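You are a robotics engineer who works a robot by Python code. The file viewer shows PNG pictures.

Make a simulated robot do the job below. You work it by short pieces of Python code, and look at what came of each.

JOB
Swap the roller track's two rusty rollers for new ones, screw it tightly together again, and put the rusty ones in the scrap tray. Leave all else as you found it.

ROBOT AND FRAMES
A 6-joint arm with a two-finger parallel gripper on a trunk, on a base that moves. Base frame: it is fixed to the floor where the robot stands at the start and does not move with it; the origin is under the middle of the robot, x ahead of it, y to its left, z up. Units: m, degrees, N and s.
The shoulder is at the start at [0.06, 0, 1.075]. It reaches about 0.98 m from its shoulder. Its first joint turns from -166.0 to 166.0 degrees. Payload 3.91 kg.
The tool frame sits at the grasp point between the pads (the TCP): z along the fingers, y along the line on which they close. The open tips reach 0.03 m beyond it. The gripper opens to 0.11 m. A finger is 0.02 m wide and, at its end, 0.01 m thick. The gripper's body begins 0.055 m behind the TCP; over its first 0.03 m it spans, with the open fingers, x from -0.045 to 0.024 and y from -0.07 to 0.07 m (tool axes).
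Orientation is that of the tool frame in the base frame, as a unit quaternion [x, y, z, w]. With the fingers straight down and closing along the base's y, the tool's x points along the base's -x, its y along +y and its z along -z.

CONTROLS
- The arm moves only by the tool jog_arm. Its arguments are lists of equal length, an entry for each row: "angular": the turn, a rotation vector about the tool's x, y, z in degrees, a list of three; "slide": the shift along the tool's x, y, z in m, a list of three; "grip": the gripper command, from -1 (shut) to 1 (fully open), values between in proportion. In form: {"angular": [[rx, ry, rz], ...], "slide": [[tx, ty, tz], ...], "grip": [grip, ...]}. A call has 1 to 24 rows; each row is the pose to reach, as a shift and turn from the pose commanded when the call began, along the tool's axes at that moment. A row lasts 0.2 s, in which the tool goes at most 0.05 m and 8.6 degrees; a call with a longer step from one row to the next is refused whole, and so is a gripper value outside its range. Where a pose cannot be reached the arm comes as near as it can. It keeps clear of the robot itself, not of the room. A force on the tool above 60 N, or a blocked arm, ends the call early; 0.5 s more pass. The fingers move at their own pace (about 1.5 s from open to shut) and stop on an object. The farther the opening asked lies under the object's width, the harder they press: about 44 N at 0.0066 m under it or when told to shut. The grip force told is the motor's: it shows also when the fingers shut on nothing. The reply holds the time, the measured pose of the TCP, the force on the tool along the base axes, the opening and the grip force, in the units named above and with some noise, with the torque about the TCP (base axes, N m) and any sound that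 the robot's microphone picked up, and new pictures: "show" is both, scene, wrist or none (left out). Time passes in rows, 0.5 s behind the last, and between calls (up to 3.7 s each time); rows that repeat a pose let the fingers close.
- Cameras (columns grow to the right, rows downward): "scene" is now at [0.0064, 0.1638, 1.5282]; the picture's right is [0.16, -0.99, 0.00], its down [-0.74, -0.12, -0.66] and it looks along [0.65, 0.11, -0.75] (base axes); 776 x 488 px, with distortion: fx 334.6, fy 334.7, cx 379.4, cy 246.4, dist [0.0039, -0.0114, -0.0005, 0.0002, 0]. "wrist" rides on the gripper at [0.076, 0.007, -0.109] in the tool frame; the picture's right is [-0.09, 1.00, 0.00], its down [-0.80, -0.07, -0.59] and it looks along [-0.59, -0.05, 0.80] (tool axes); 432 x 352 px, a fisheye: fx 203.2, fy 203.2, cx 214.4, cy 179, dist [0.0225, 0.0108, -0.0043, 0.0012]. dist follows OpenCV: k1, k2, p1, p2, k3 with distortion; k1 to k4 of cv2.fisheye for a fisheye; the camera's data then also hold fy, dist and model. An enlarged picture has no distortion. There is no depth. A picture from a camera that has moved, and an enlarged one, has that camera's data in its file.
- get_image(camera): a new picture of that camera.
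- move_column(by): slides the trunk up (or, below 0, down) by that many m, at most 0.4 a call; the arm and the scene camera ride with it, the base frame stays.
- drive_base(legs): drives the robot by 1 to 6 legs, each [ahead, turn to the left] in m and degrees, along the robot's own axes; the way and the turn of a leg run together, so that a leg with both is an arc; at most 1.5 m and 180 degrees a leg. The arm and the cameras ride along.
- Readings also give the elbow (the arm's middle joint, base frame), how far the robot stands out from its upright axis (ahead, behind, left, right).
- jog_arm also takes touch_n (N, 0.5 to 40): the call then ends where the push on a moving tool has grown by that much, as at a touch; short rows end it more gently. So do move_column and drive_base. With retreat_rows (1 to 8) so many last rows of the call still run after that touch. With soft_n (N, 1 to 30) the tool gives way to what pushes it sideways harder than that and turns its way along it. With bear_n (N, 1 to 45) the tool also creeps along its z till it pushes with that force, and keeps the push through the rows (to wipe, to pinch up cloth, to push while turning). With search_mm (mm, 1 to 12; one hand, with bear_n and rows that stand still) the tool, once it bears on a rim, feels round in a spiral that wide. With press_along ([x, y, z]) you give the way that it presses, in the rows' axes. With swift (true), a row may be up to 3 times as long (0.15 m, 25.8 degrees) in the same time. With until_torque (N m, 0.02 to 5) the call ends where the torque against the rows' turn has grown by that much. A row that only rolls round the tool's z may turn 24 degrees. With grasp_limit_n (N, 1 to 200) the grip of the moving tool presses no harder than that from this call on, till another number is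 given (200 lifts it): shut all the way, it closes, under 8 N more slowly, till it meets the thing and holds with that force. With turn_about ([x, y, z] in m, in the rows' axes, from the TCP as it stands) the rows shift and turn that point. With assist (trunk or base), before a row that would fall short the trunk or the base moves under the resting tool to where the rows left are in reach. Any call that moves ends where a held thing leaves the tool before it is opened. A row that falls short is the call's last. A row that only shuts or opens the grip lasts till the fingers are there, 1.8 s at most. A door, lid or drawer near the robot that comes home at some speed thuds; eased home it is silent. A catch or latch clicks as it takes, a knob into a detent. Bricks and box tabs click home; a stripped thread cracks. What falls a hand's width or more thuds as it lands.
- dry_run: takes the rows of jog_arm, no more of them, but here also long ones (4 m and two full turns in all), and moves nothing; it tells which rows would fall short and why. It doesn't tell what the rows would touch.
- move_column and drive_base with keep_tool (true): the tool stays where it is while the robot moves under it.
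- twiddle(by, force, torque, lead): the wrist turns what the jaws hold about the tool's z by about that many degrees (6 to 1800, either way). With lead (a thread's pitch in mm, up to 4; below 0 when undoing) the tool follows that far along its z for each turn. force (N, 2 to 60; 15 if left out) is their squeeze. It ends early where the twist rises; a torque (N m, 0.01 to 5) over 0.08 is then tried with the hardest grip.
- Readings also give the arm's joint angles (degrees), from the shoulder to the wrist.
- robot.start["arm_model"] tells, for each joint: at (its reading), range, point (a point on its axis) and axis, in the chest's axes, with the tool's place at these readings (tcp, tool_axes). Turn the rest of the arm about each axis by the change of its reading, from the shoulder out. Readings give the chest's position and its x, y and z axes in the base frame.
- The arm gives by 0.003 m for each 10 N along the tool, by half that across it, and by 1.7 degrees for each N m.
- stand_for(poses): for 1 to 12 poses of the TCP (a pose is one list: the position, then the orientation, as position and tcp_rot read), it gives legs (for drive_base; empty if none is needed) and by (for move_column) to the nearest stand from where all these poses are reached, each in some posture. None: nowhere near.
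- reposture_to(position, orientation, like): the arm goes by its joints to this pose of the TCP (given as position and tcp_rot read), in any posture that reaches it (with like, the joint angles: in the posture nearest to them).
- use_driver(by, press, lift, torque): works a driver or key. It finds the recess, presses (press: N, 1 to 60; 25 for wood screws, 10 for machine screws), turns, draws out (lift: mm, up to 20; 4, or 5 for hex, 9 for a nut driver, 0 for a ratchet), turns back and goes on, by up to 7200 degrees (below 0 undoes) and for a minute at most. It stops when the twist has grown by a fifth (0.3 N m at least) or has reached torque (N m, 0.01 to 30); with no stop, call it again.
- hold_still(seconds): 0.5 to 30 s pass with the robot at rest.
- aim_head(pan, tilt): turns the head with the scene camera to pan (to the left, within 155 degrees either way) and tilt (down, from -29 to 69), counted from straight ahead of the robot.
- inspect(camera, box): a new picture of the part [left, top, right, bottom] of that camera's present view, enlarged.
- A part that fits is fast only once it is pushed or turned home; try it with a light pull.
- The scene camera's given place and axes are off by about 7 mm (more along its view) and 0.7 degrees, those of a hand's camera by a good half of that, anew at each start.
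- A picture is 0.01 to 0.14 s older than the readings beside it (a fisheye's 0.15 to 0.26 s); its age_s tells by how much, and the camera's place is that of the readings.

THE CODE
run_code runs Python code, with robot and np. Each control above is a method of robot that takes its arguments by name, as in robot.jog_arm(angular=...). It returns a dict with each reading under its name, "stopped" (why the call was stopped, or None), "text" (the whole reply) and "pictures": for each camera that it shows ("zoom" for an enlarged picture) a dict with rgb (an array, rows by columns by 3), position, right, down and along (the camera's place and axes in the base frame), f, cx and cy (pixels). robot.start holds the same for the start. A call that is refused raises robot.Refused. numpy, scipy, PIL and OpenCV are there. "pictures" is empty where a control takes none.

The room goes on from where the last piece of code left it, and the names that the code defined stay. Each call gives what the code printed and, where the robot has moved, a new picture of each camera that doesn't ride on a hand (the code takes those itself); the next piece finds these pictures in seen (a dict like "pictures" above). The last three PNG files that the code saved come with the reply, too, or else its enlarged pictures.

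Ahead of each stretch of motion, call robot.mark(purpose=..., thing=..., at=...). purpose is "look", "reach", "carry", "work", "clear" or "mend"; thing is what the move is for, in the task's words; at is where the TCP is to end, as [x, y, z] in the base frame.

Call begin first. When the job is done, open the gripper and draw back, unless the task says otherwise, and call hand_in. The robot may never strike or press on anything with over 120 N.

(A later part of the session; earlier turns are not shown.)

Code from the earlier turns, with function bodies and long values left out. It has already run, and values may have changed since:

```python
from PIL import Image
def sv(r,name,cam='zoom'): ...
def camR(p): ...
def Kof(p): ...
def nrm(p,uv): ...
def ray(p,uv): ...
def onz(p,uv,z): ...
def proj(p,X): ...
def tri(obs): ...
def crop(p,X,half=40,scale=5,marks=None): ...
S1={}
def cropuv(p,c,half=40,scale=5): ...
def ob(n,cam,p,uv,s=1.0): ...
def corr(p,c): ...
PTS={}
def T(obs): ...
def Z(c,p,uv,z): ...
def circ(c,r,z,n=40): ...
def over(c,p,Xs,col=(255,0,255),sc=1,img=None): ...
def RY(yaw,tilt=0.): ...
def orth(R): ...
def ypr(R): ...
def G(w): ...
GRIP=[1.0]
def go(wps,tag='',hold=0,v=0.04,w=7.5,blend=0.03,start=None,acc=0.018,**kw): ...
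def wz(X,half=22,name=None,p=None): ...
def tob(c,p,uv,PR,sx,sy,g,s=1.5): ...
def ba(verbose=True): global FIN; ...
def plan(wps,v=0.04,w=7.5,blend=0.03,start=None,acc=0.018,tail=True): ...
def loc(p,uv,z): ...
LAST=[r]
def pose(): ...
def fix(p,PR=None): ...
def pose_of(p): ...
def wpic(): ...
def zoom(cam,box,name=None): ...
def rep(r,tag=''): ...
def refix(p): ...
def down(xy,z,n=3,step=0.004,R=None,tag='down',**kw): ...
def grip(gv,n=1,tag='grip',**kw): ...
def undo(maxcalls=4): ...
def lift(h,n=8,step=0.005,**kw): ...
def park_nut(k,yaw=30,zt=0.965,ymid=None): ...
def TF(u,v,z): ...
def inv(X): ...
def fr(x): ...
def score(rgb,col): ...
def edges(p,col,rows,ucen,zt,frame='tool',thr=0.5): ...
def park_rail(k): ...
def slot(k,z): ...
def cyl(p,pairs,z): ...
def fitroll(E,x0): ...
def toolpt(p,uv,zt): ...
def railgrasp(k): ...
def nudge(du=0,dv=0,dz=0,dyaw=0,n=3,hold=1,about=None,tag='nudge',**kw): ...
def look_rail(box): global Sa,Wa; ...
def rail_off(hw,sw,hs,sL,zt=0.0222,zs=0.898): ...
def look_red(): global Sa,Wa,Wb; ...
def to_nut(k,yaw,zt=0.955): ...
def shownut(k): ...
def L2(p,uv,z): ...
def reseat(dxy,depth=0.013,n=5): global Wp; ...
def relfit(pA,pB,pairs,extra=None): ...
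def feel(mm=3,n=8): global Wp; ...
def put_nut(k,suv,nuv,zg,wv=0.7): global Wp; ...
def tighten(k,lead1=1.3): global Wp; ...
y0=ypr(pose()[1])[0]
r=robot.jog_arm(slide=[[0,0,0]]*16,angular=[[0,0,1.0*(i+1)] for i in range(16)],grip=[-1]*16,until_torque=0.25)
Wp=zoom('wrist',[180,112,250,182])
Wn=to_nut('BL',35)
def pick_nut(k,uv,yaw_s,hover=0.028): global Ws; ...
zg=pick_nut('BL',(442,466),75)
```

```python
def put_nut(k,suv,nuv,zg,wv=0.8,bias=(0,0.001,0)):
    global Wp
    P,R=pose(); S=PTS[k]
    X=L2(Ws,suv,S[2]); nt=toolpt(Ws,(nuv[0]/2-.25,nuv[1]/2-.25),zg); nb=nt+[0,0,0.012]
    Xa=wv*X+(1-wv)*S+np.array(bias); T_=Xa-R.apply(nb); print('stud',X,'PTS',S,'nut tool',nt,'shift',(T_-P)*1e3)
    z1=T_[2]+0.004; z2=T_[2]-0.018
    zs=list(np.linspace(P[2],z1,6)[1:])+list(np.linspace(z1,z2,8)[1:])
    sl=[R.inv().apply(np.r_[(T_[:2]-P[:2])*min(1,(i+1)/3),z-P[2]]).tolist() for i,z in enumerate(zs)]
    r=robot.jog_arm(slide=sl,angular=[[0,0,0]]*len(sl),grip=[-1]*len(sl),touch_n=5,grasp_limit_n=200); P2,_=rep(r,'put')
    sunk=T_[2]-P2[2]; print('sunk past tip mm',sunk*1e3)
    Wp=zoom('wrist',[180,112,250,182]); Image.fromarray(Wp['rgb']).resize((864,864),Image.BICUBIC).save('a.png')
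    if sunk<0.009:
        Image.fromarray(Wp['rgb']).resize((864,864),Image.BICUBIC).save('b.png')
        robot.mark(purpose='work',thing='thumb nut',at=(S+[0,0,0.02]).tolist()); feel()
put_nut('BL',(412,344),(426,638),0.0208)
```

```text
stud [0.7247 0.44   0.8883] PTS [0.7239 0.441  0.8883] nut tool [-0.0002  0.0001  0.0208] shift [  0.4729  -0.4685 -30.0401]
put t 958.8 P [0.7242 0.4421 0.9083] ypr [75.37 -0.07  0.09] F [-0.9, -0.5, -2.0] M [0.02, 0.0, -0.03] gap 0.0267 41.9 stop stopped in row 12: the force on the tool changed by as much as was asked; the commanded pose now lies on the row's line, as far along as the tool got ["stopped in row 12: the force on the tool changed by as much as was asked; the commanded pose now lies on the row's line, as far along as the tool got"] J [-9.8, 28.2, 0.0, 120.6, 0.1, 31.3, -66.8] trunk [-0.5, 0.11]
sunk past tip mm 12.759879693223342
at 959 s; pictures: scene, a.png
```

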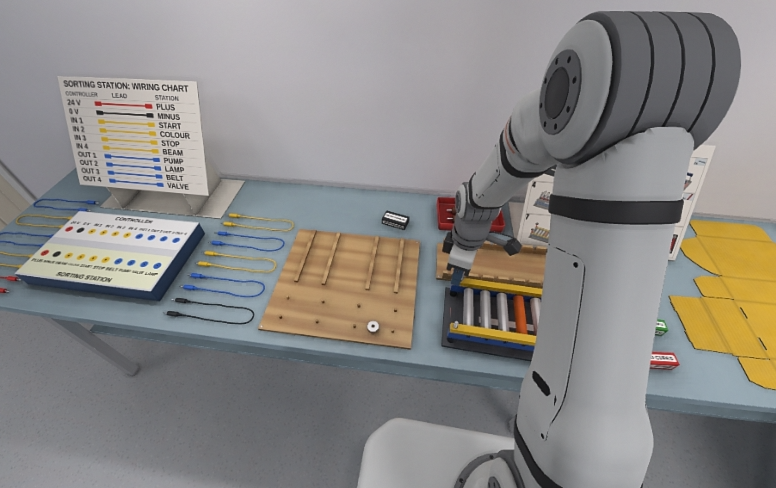

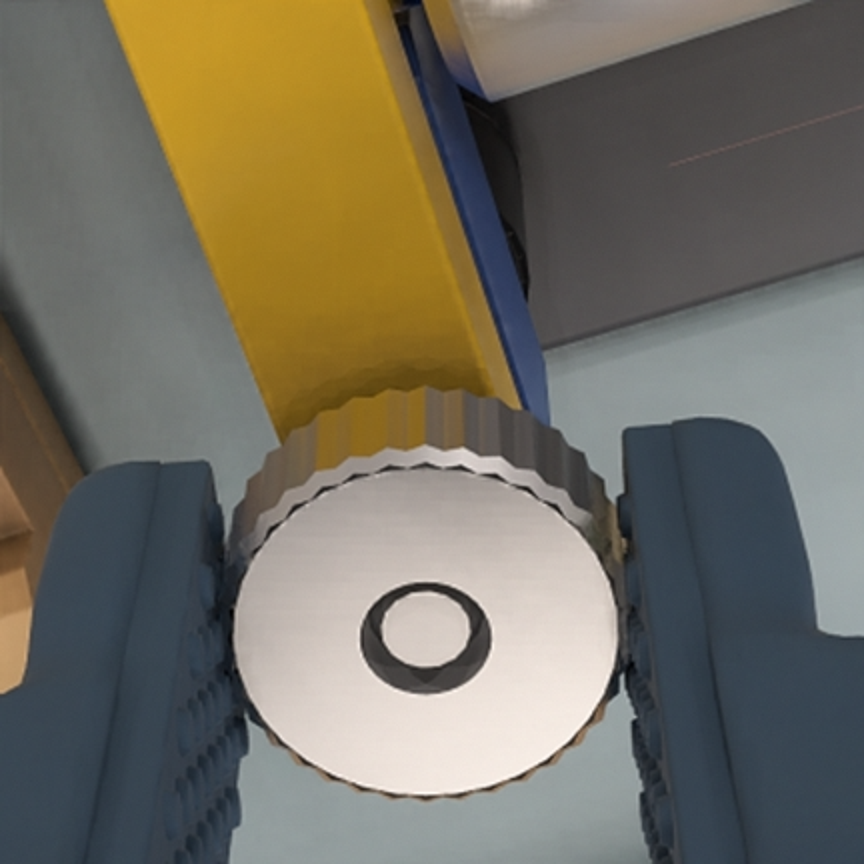

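```python
tighten('BL',lead1=1.4)
```

```text
lead 1.40 t 1019.6 P [0.7234 0.4412 0.9045] ypr [-144.98    0.07   -0.22] F [-0.2, -0.5, 1.4] M [0.0, -0.02, -0.01] gap 0.0422 0.2 stop None ['mean force: [-0.21, 0.0, -0.61]', 'fingers rolled: 1120.0', 'strokes: 7'] J [-9.7, 28.6, 0.0, 120.7, -0.3, 30.6, 153.8] trunk [-0.5, 0.11]
lead 1.50 t 1062.3 P [0.7233 0.4408 0.8998] ypr [44.41  0.38  0.28] F [-0.3, 0.0, -0.2] M [0.01, -0.03, 0.01] gap 0.0425 0.1 stop the twist at the wrist rose to the torque asked for ['mean force: [-0.05, 0.24, 0.08]', 'fingers rolled: 387.0', 'strokes: 5', 'stopped: the twist at the wrist rose to the torque asked for'] J [-9.6, 28.9, 0.0, 121.0, 0.3, 29.6, -36.2] trunk [-0.5, 0.11]
total 1507.0
at 1062 s; pictures: scene, a.png
```

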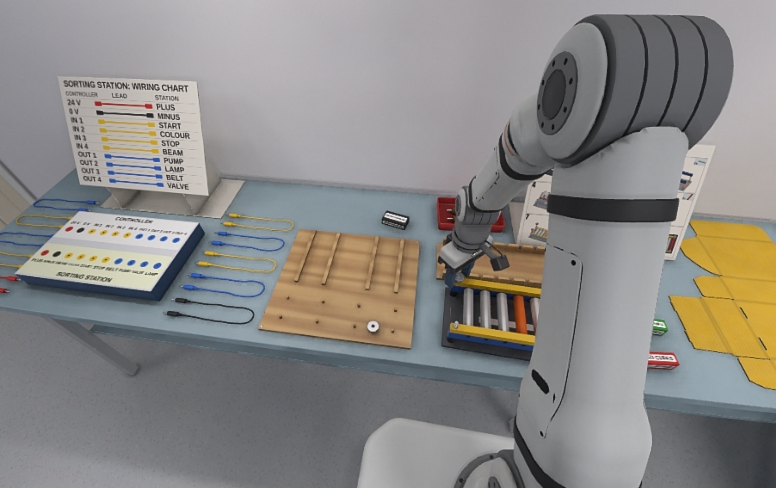

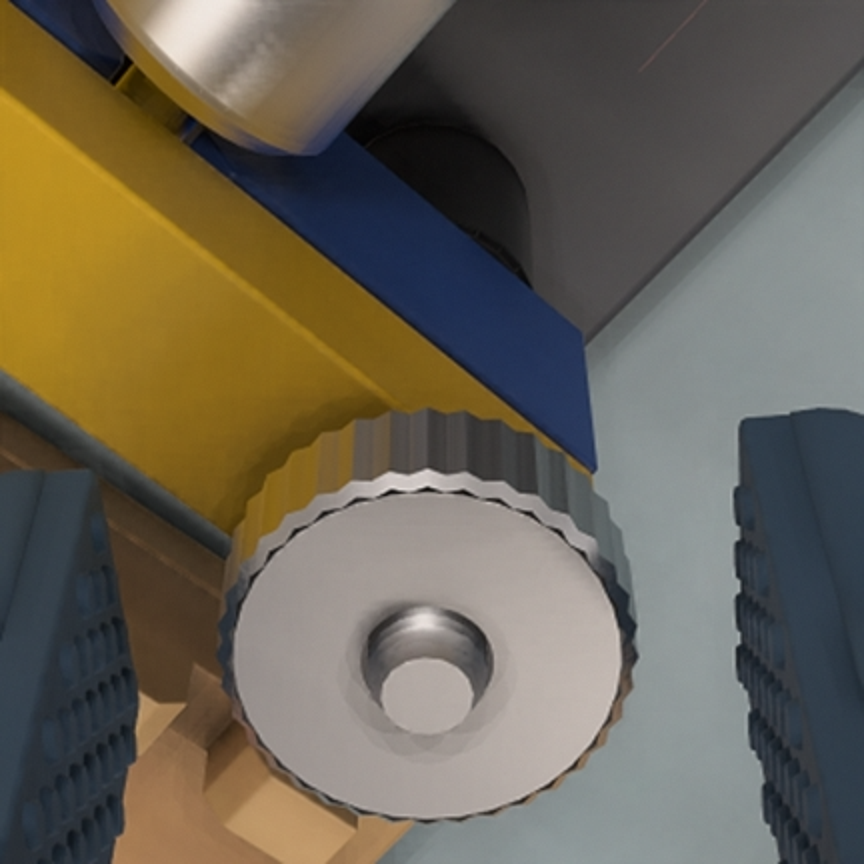

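```python
Wn=to_nut('FL',50,zt=0.945); shownut('FL')
```

```text
to nut FL(12) t 1065.0 P [0.6032 0.6261 0.8633] ypr [49.69  0.05 -0.1 ] F [0.4, -0.6, 0.0] M [-0.02, 0.02, 0.0] gap 0.0425 0.0 stop None [] J [-39.3, 30.8, 0.0, 127.9, -0.4, 21.3, -11.2] trunk [-0.5, 0.11]
at 1065 s; pictures: scene, a.png
```

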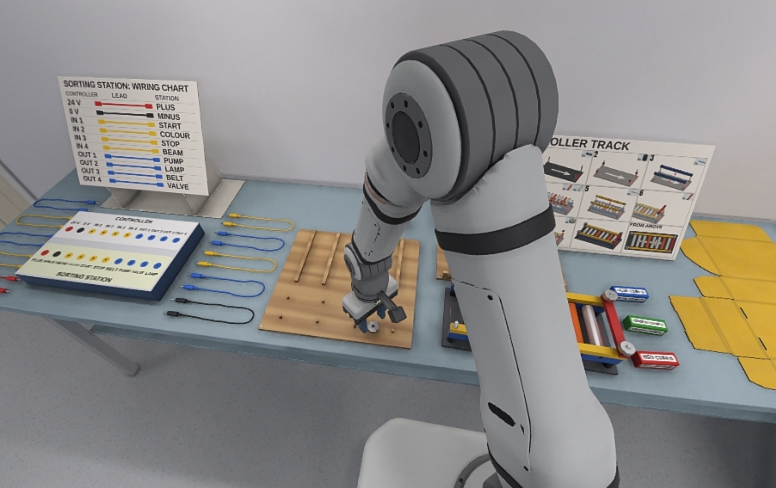

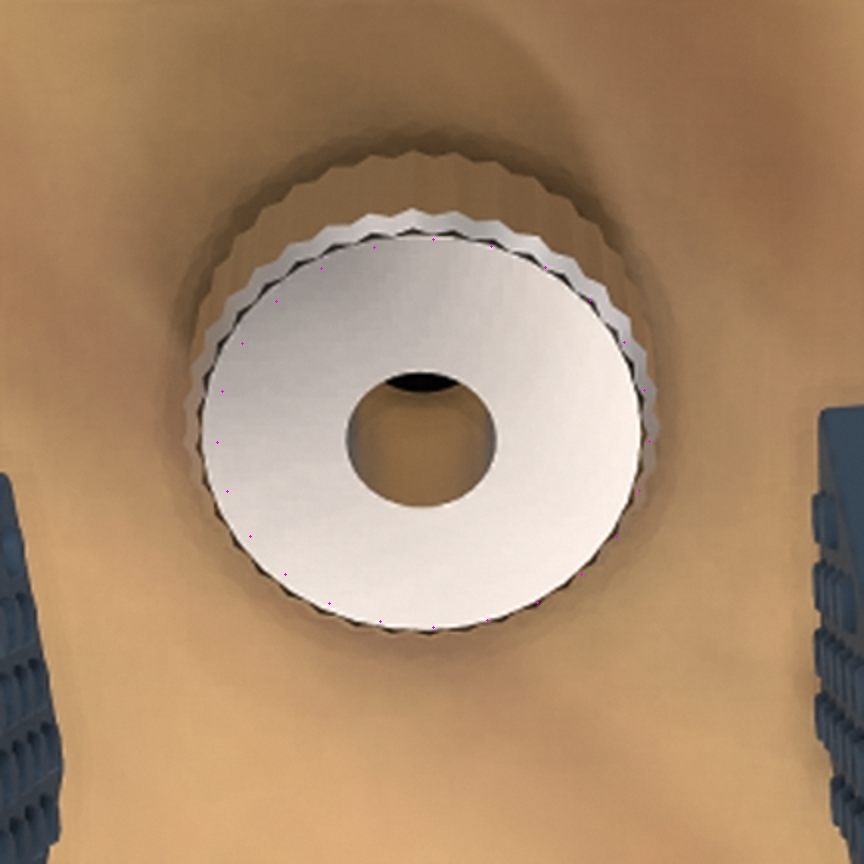

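```python
zg=pick_nut('FL',(421,439),78); print(zg)
```

```text
nut [0.6017 0.6243 0.8195] [0.0023 0.0001 0.0438]
at nut(4) t 1066.1 P [0.6027 0.622  0.8413] ypr [49.69  0.05 -0.1 ] F [0.1, 0.8, 0.5] M [-0.04, -0.04, 0.0] gap 0.0374 0.0 stop None [] J [-39.2, 33.8, 0.0, 128.2, -0.4, 18.0, -11.3] trunk [-0.5, 0.11]
grip t 1067.3 P [0.6027 0.6221 0.8418] ypr [49.69  0.05 -0.1 ] F [-0.1, -0.8, 0.5] M [-0.01, -0.03, 0.01] gap 0.0266 18.6 stop None ['mean force: [-0.08, 0.09, 0.15]'] J [-39.2, 33.7, 0.0, 128.2, -0.4, 18.1, -11.3] trunk [-0.5, 0.11]
to stud FL(12) t 1069.8 P [0.599  0.4457 0.9512] ypr [77.91  0.    0.  ] F [0.3, -0.3, 0.5] M [-0.01, 0.03, 0.02] gap 0.0266 19.2 stop None [] J [-14.0, 10.7, 0.0, 140.2, -0.2, 29.1, -65.0] trunk [-0.5, 0.11]
0.022299999999999986
at 1070 s; pictures: scene, a.png
```

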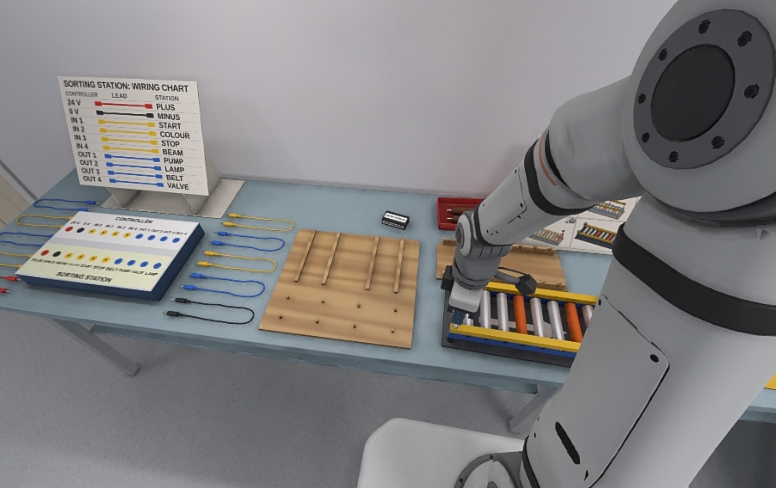

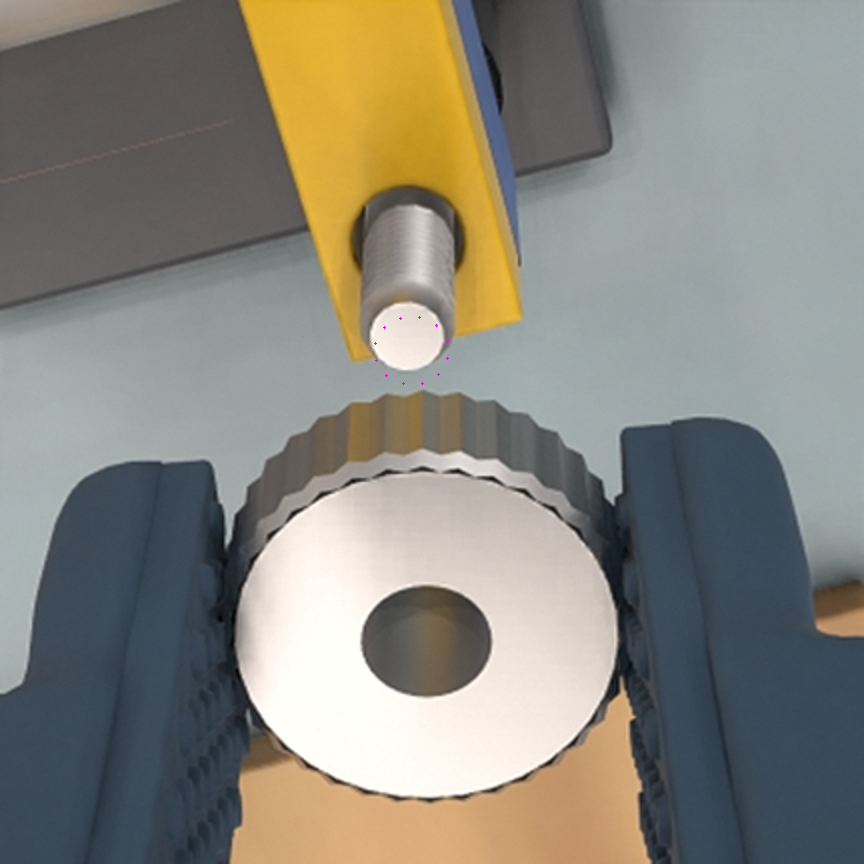

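```python
put_nut('FL',(407,336),(426,641),0.0215,wv=0.9,bias=(0,0.0012,0))
```

```text
stud [0.5998 0.4435 0.8882] PTS [0.5999 0.4448 0.8882] nut tool [-0.0009 -0.      0.0215] shift [  0.6636  -1.7303 -29.4577]
put t 1072.8 P [0.5997 0.446  0.9093] ypr [77.98  0.32 -0.03] F [3.1, 0.6, -1.7] M [0.0, -0.04, -0.01] gap 0.0261 42.5 stop stopped in row 12: the force on the tool changed by as much as was asked; the commanded pose now lies on the row's line, as far along as the tool got ["stopped in row 12: the force on the tool changed by as much as was asked; the commanded pose now lies on the row's line, as far along as the tool got"] J [-13.7, 17.3, 0.0, 141.7, -0.2, 20.6, -65.2] trunk [-0.5, 0.11]
sunk past tip mm 12.442291738567812
at 1073 s; pictures: scene, a.png
```

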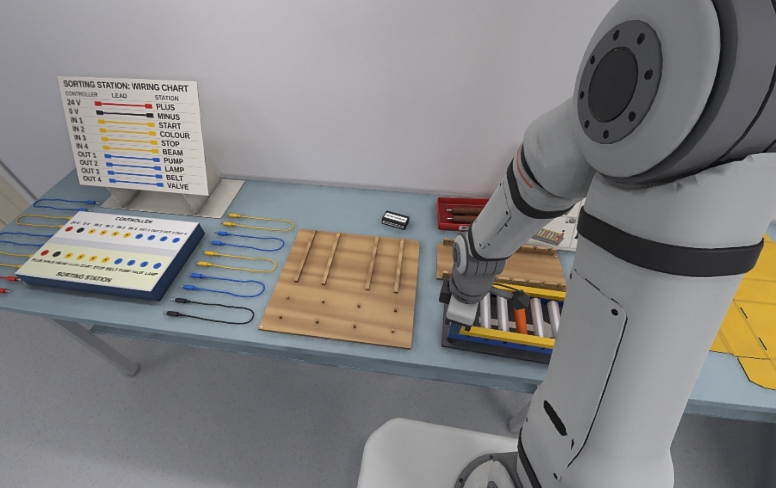

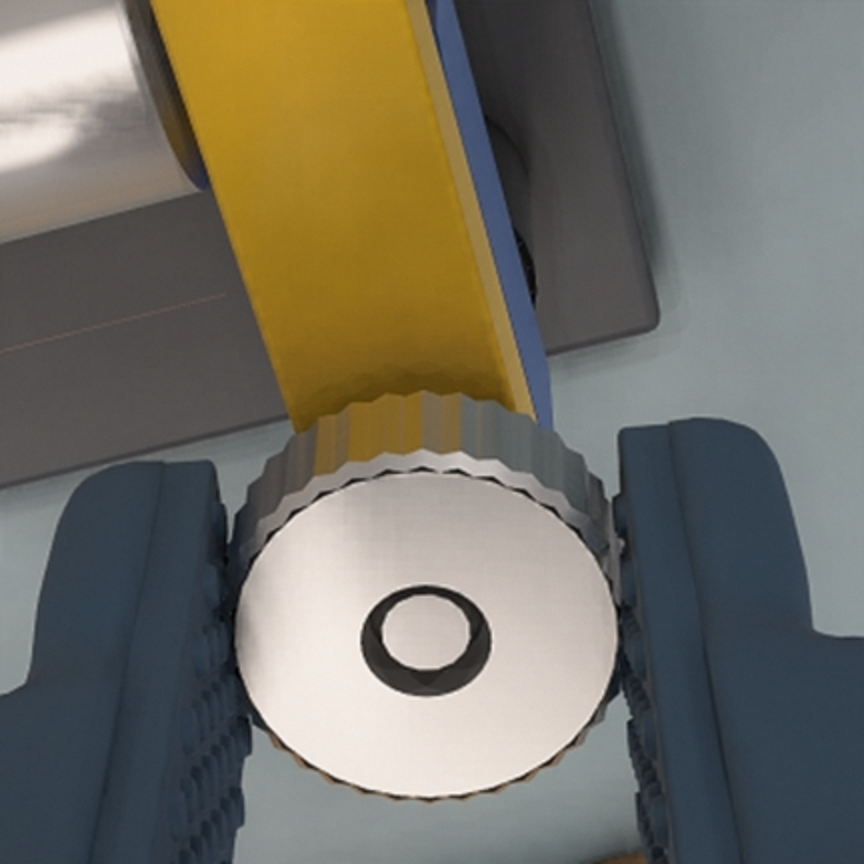

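```python
tighten('FL',lead1=1.4)
```

```text
lead 1.40 t 1132.7 P [0.5989 0.4443 0.9057] ypr [-142.8     0.     -0.36] F [-0.1, 0.5, 0.4] M [0.01, 0.01, -0.02] gap 0.0416 0.1 stop None ['mean force: [0.1, 0.06, 0.08]', 'fingers rolled: 1120.0', 'strokes: 7'] J [-13.8, 18.1, 0.0, 141.5, -0.8, 20.5, 156.2] trunk [-0.5, 0.11]
lead 1.50 t 1174.8 P [0.5993 0.4455 0.9034] ypr [ 4.13 -0.1  -0.46] F [0.5, -0.3, 0.0] M [-0.02, -0.02, -0.01] gap 0.0416 0.0 stop the twist at the wrist rose to the torque asked for ['mean force: [0.14, -0.15, -0.29]', 'fingers rolled: 353.0', 'strokes: 5', 'stopped: the twist at the wrist rose to the torque asked for'] J [-14.0, 18.3, 0.0, 141.5, -1.4, 20.2, 10.1] trunk [-0.5, 0.11]
total 1473.0
at 1175 s; pictures: scene, a.png
```

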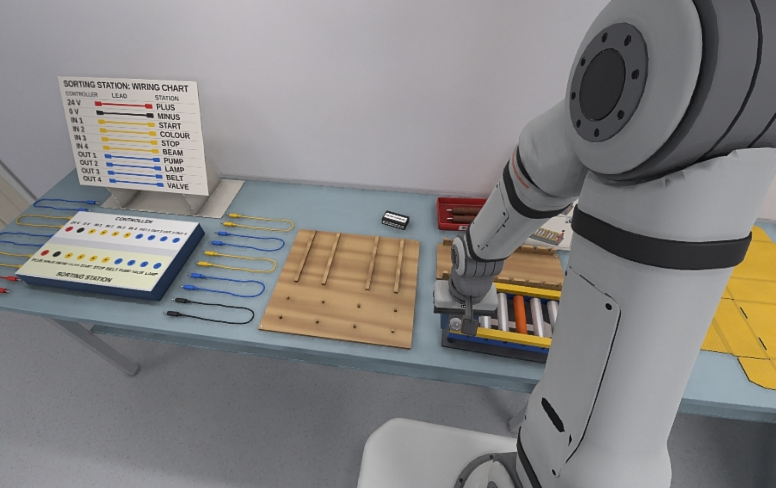

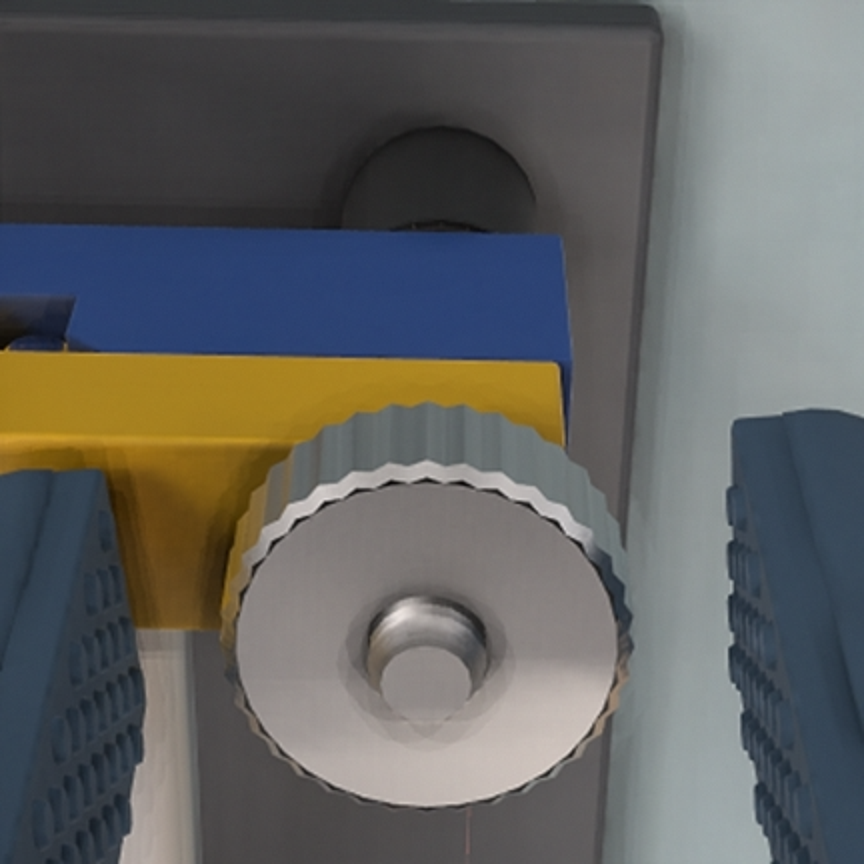

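```python
P,R=pose()
robot.mark(purpose='clear',thing='roller track',at=[0.66,0.19,1.08])
r=go([(P+[0,0,0.025],None,None),(P+[0.01,-0.01,0.10],None,G(0.07)),([0.66,0.19,1.08],RY(0),1.0)],'clear',v=0.04,hold=1)
A=zoom('scene',[435,260,555,355]);B=zoom('scene',[540,275,660,380]);C=zoom('scene',[420,185,520,245])
Image.fromarray(np.vstack([np.hstack([A['rgb'],B['rgb']]),np.hstack([S1['trL']['rgb'],S1['trR']['rgb']])])).save('a.png')
Image.fromarray(np.hstack([C['rgb'],S1['tray']['rgb']])).save('b.png')
Image.fromarray(wpic()['rgb']).resize((864,704),Image.LANCZOS).save('c.png')
```

```text
clear(14) t 1177.8 P [0.658  0.1881 1.0815] ypr [-0.11  0.11 -0.34] F [0.5, 0.2, 1.1] M [-0.02, -0.02, 0.02] gap 0.1084 0.0 stop None [] J [25.2, 7.9, 0.0, 116.9, -0.2, 54.9, -26.0] trunk [-0.5, 0.11]
at 1178 s; pictures: scene, a.png, b.png, c.png
```

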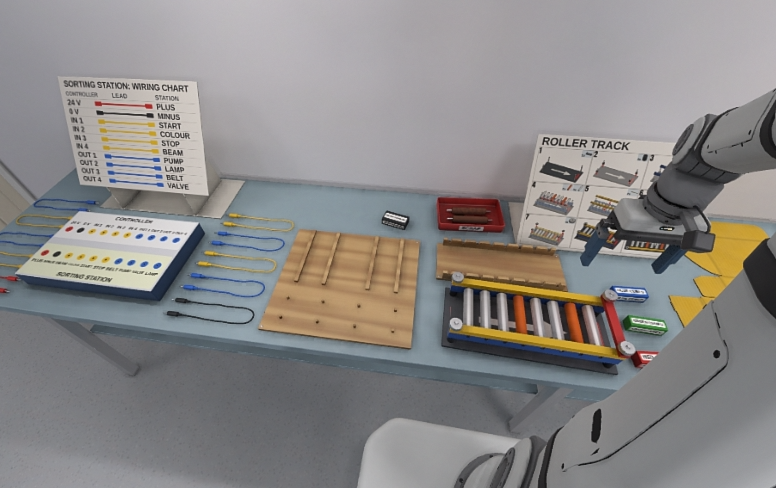

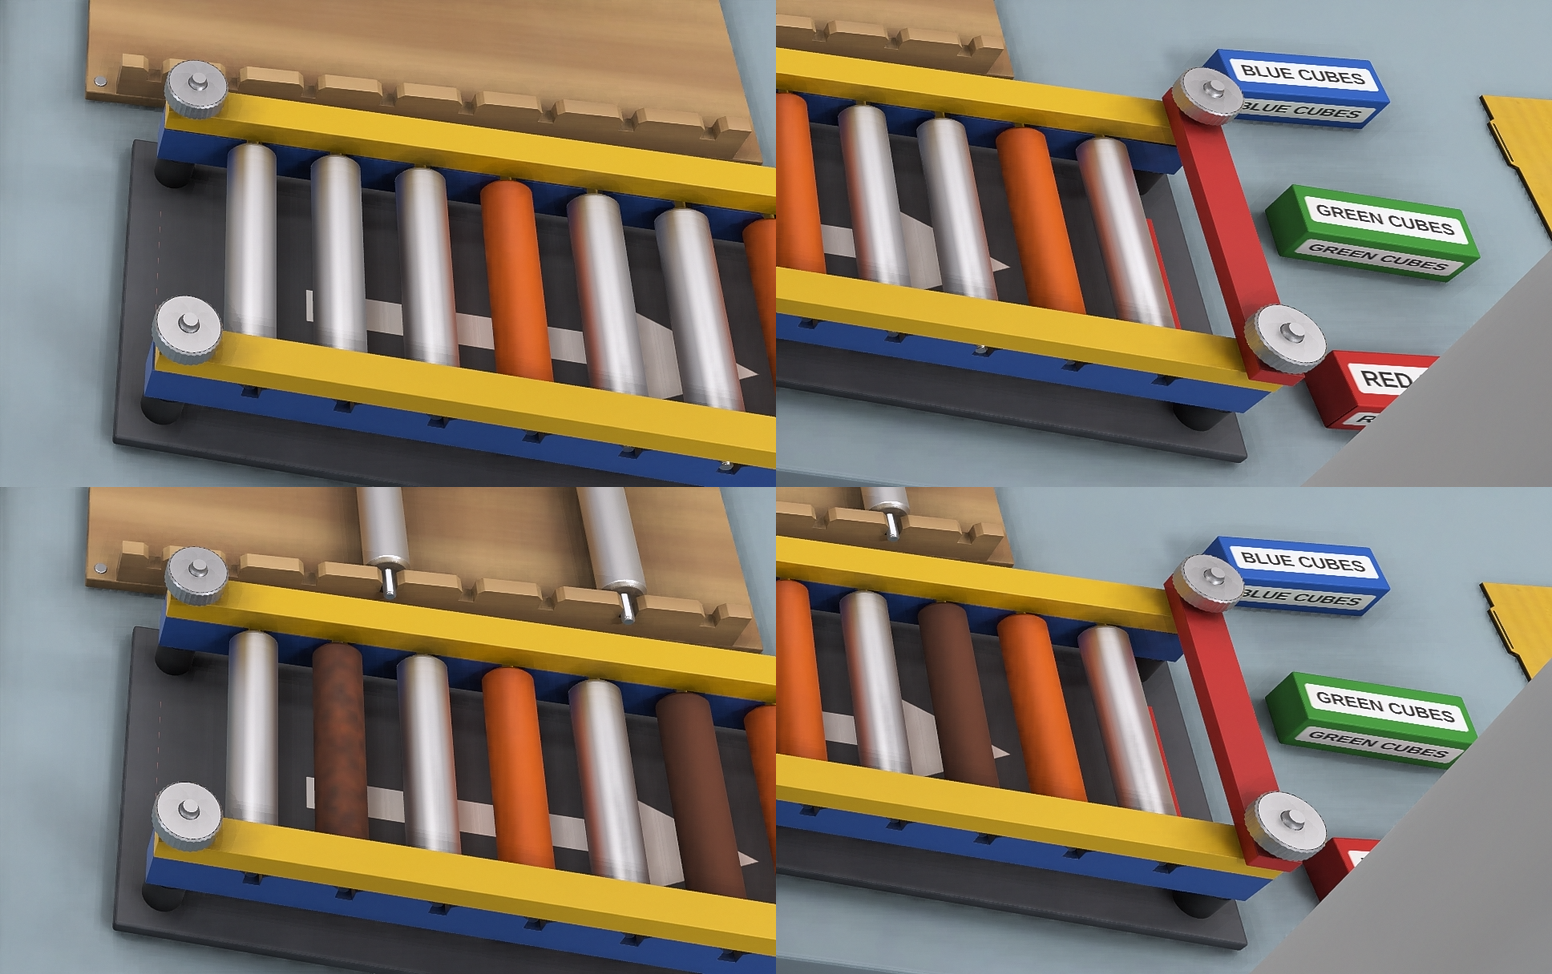

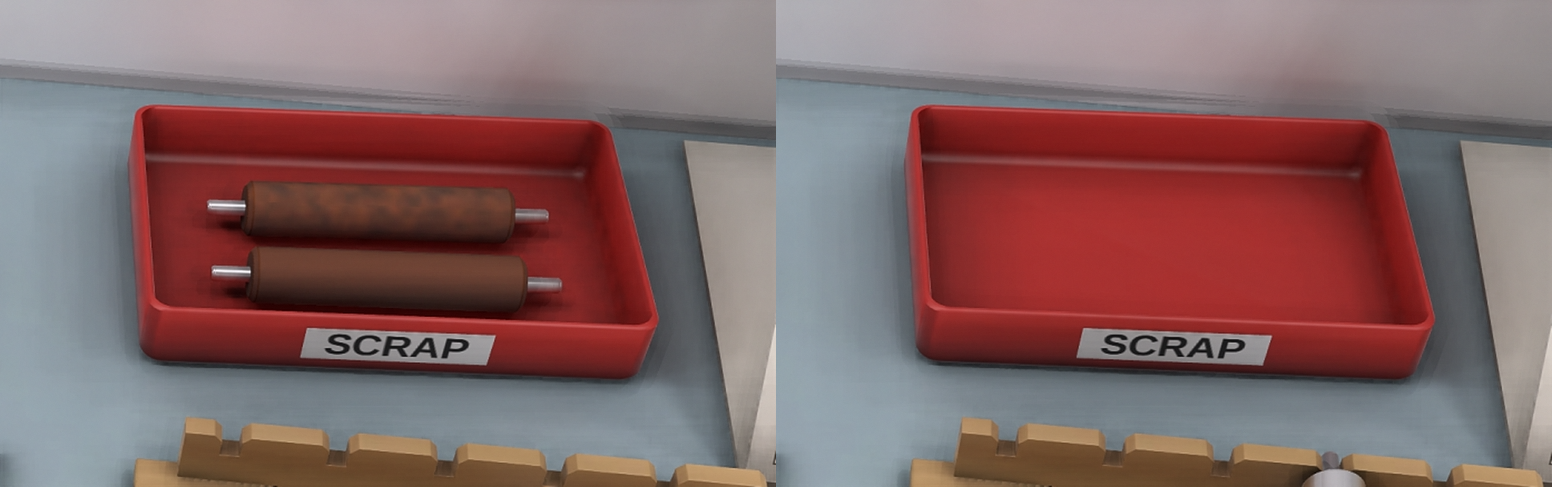

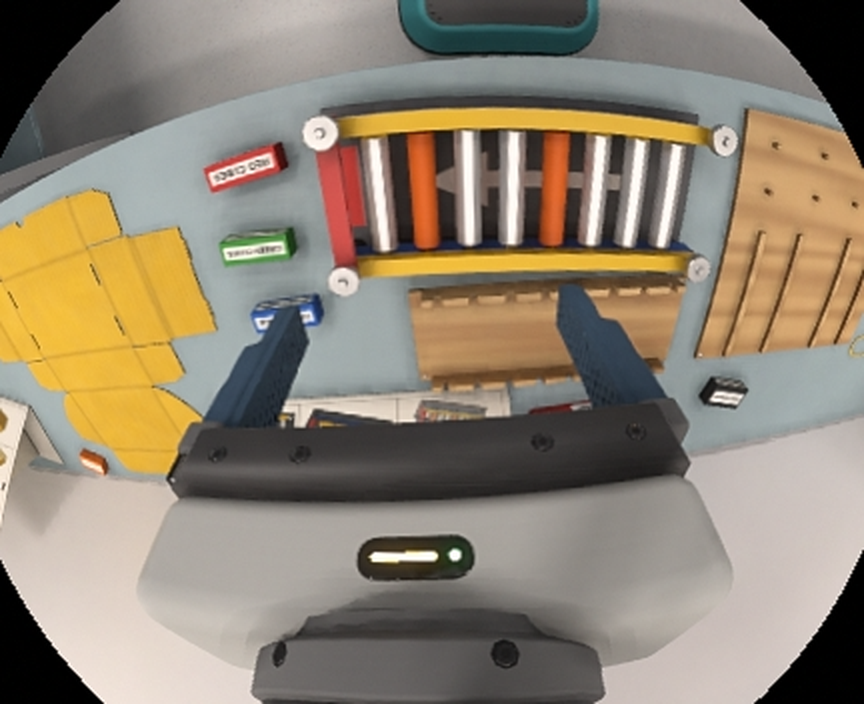

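Request:
hand_in()

```text
Handed in.
```

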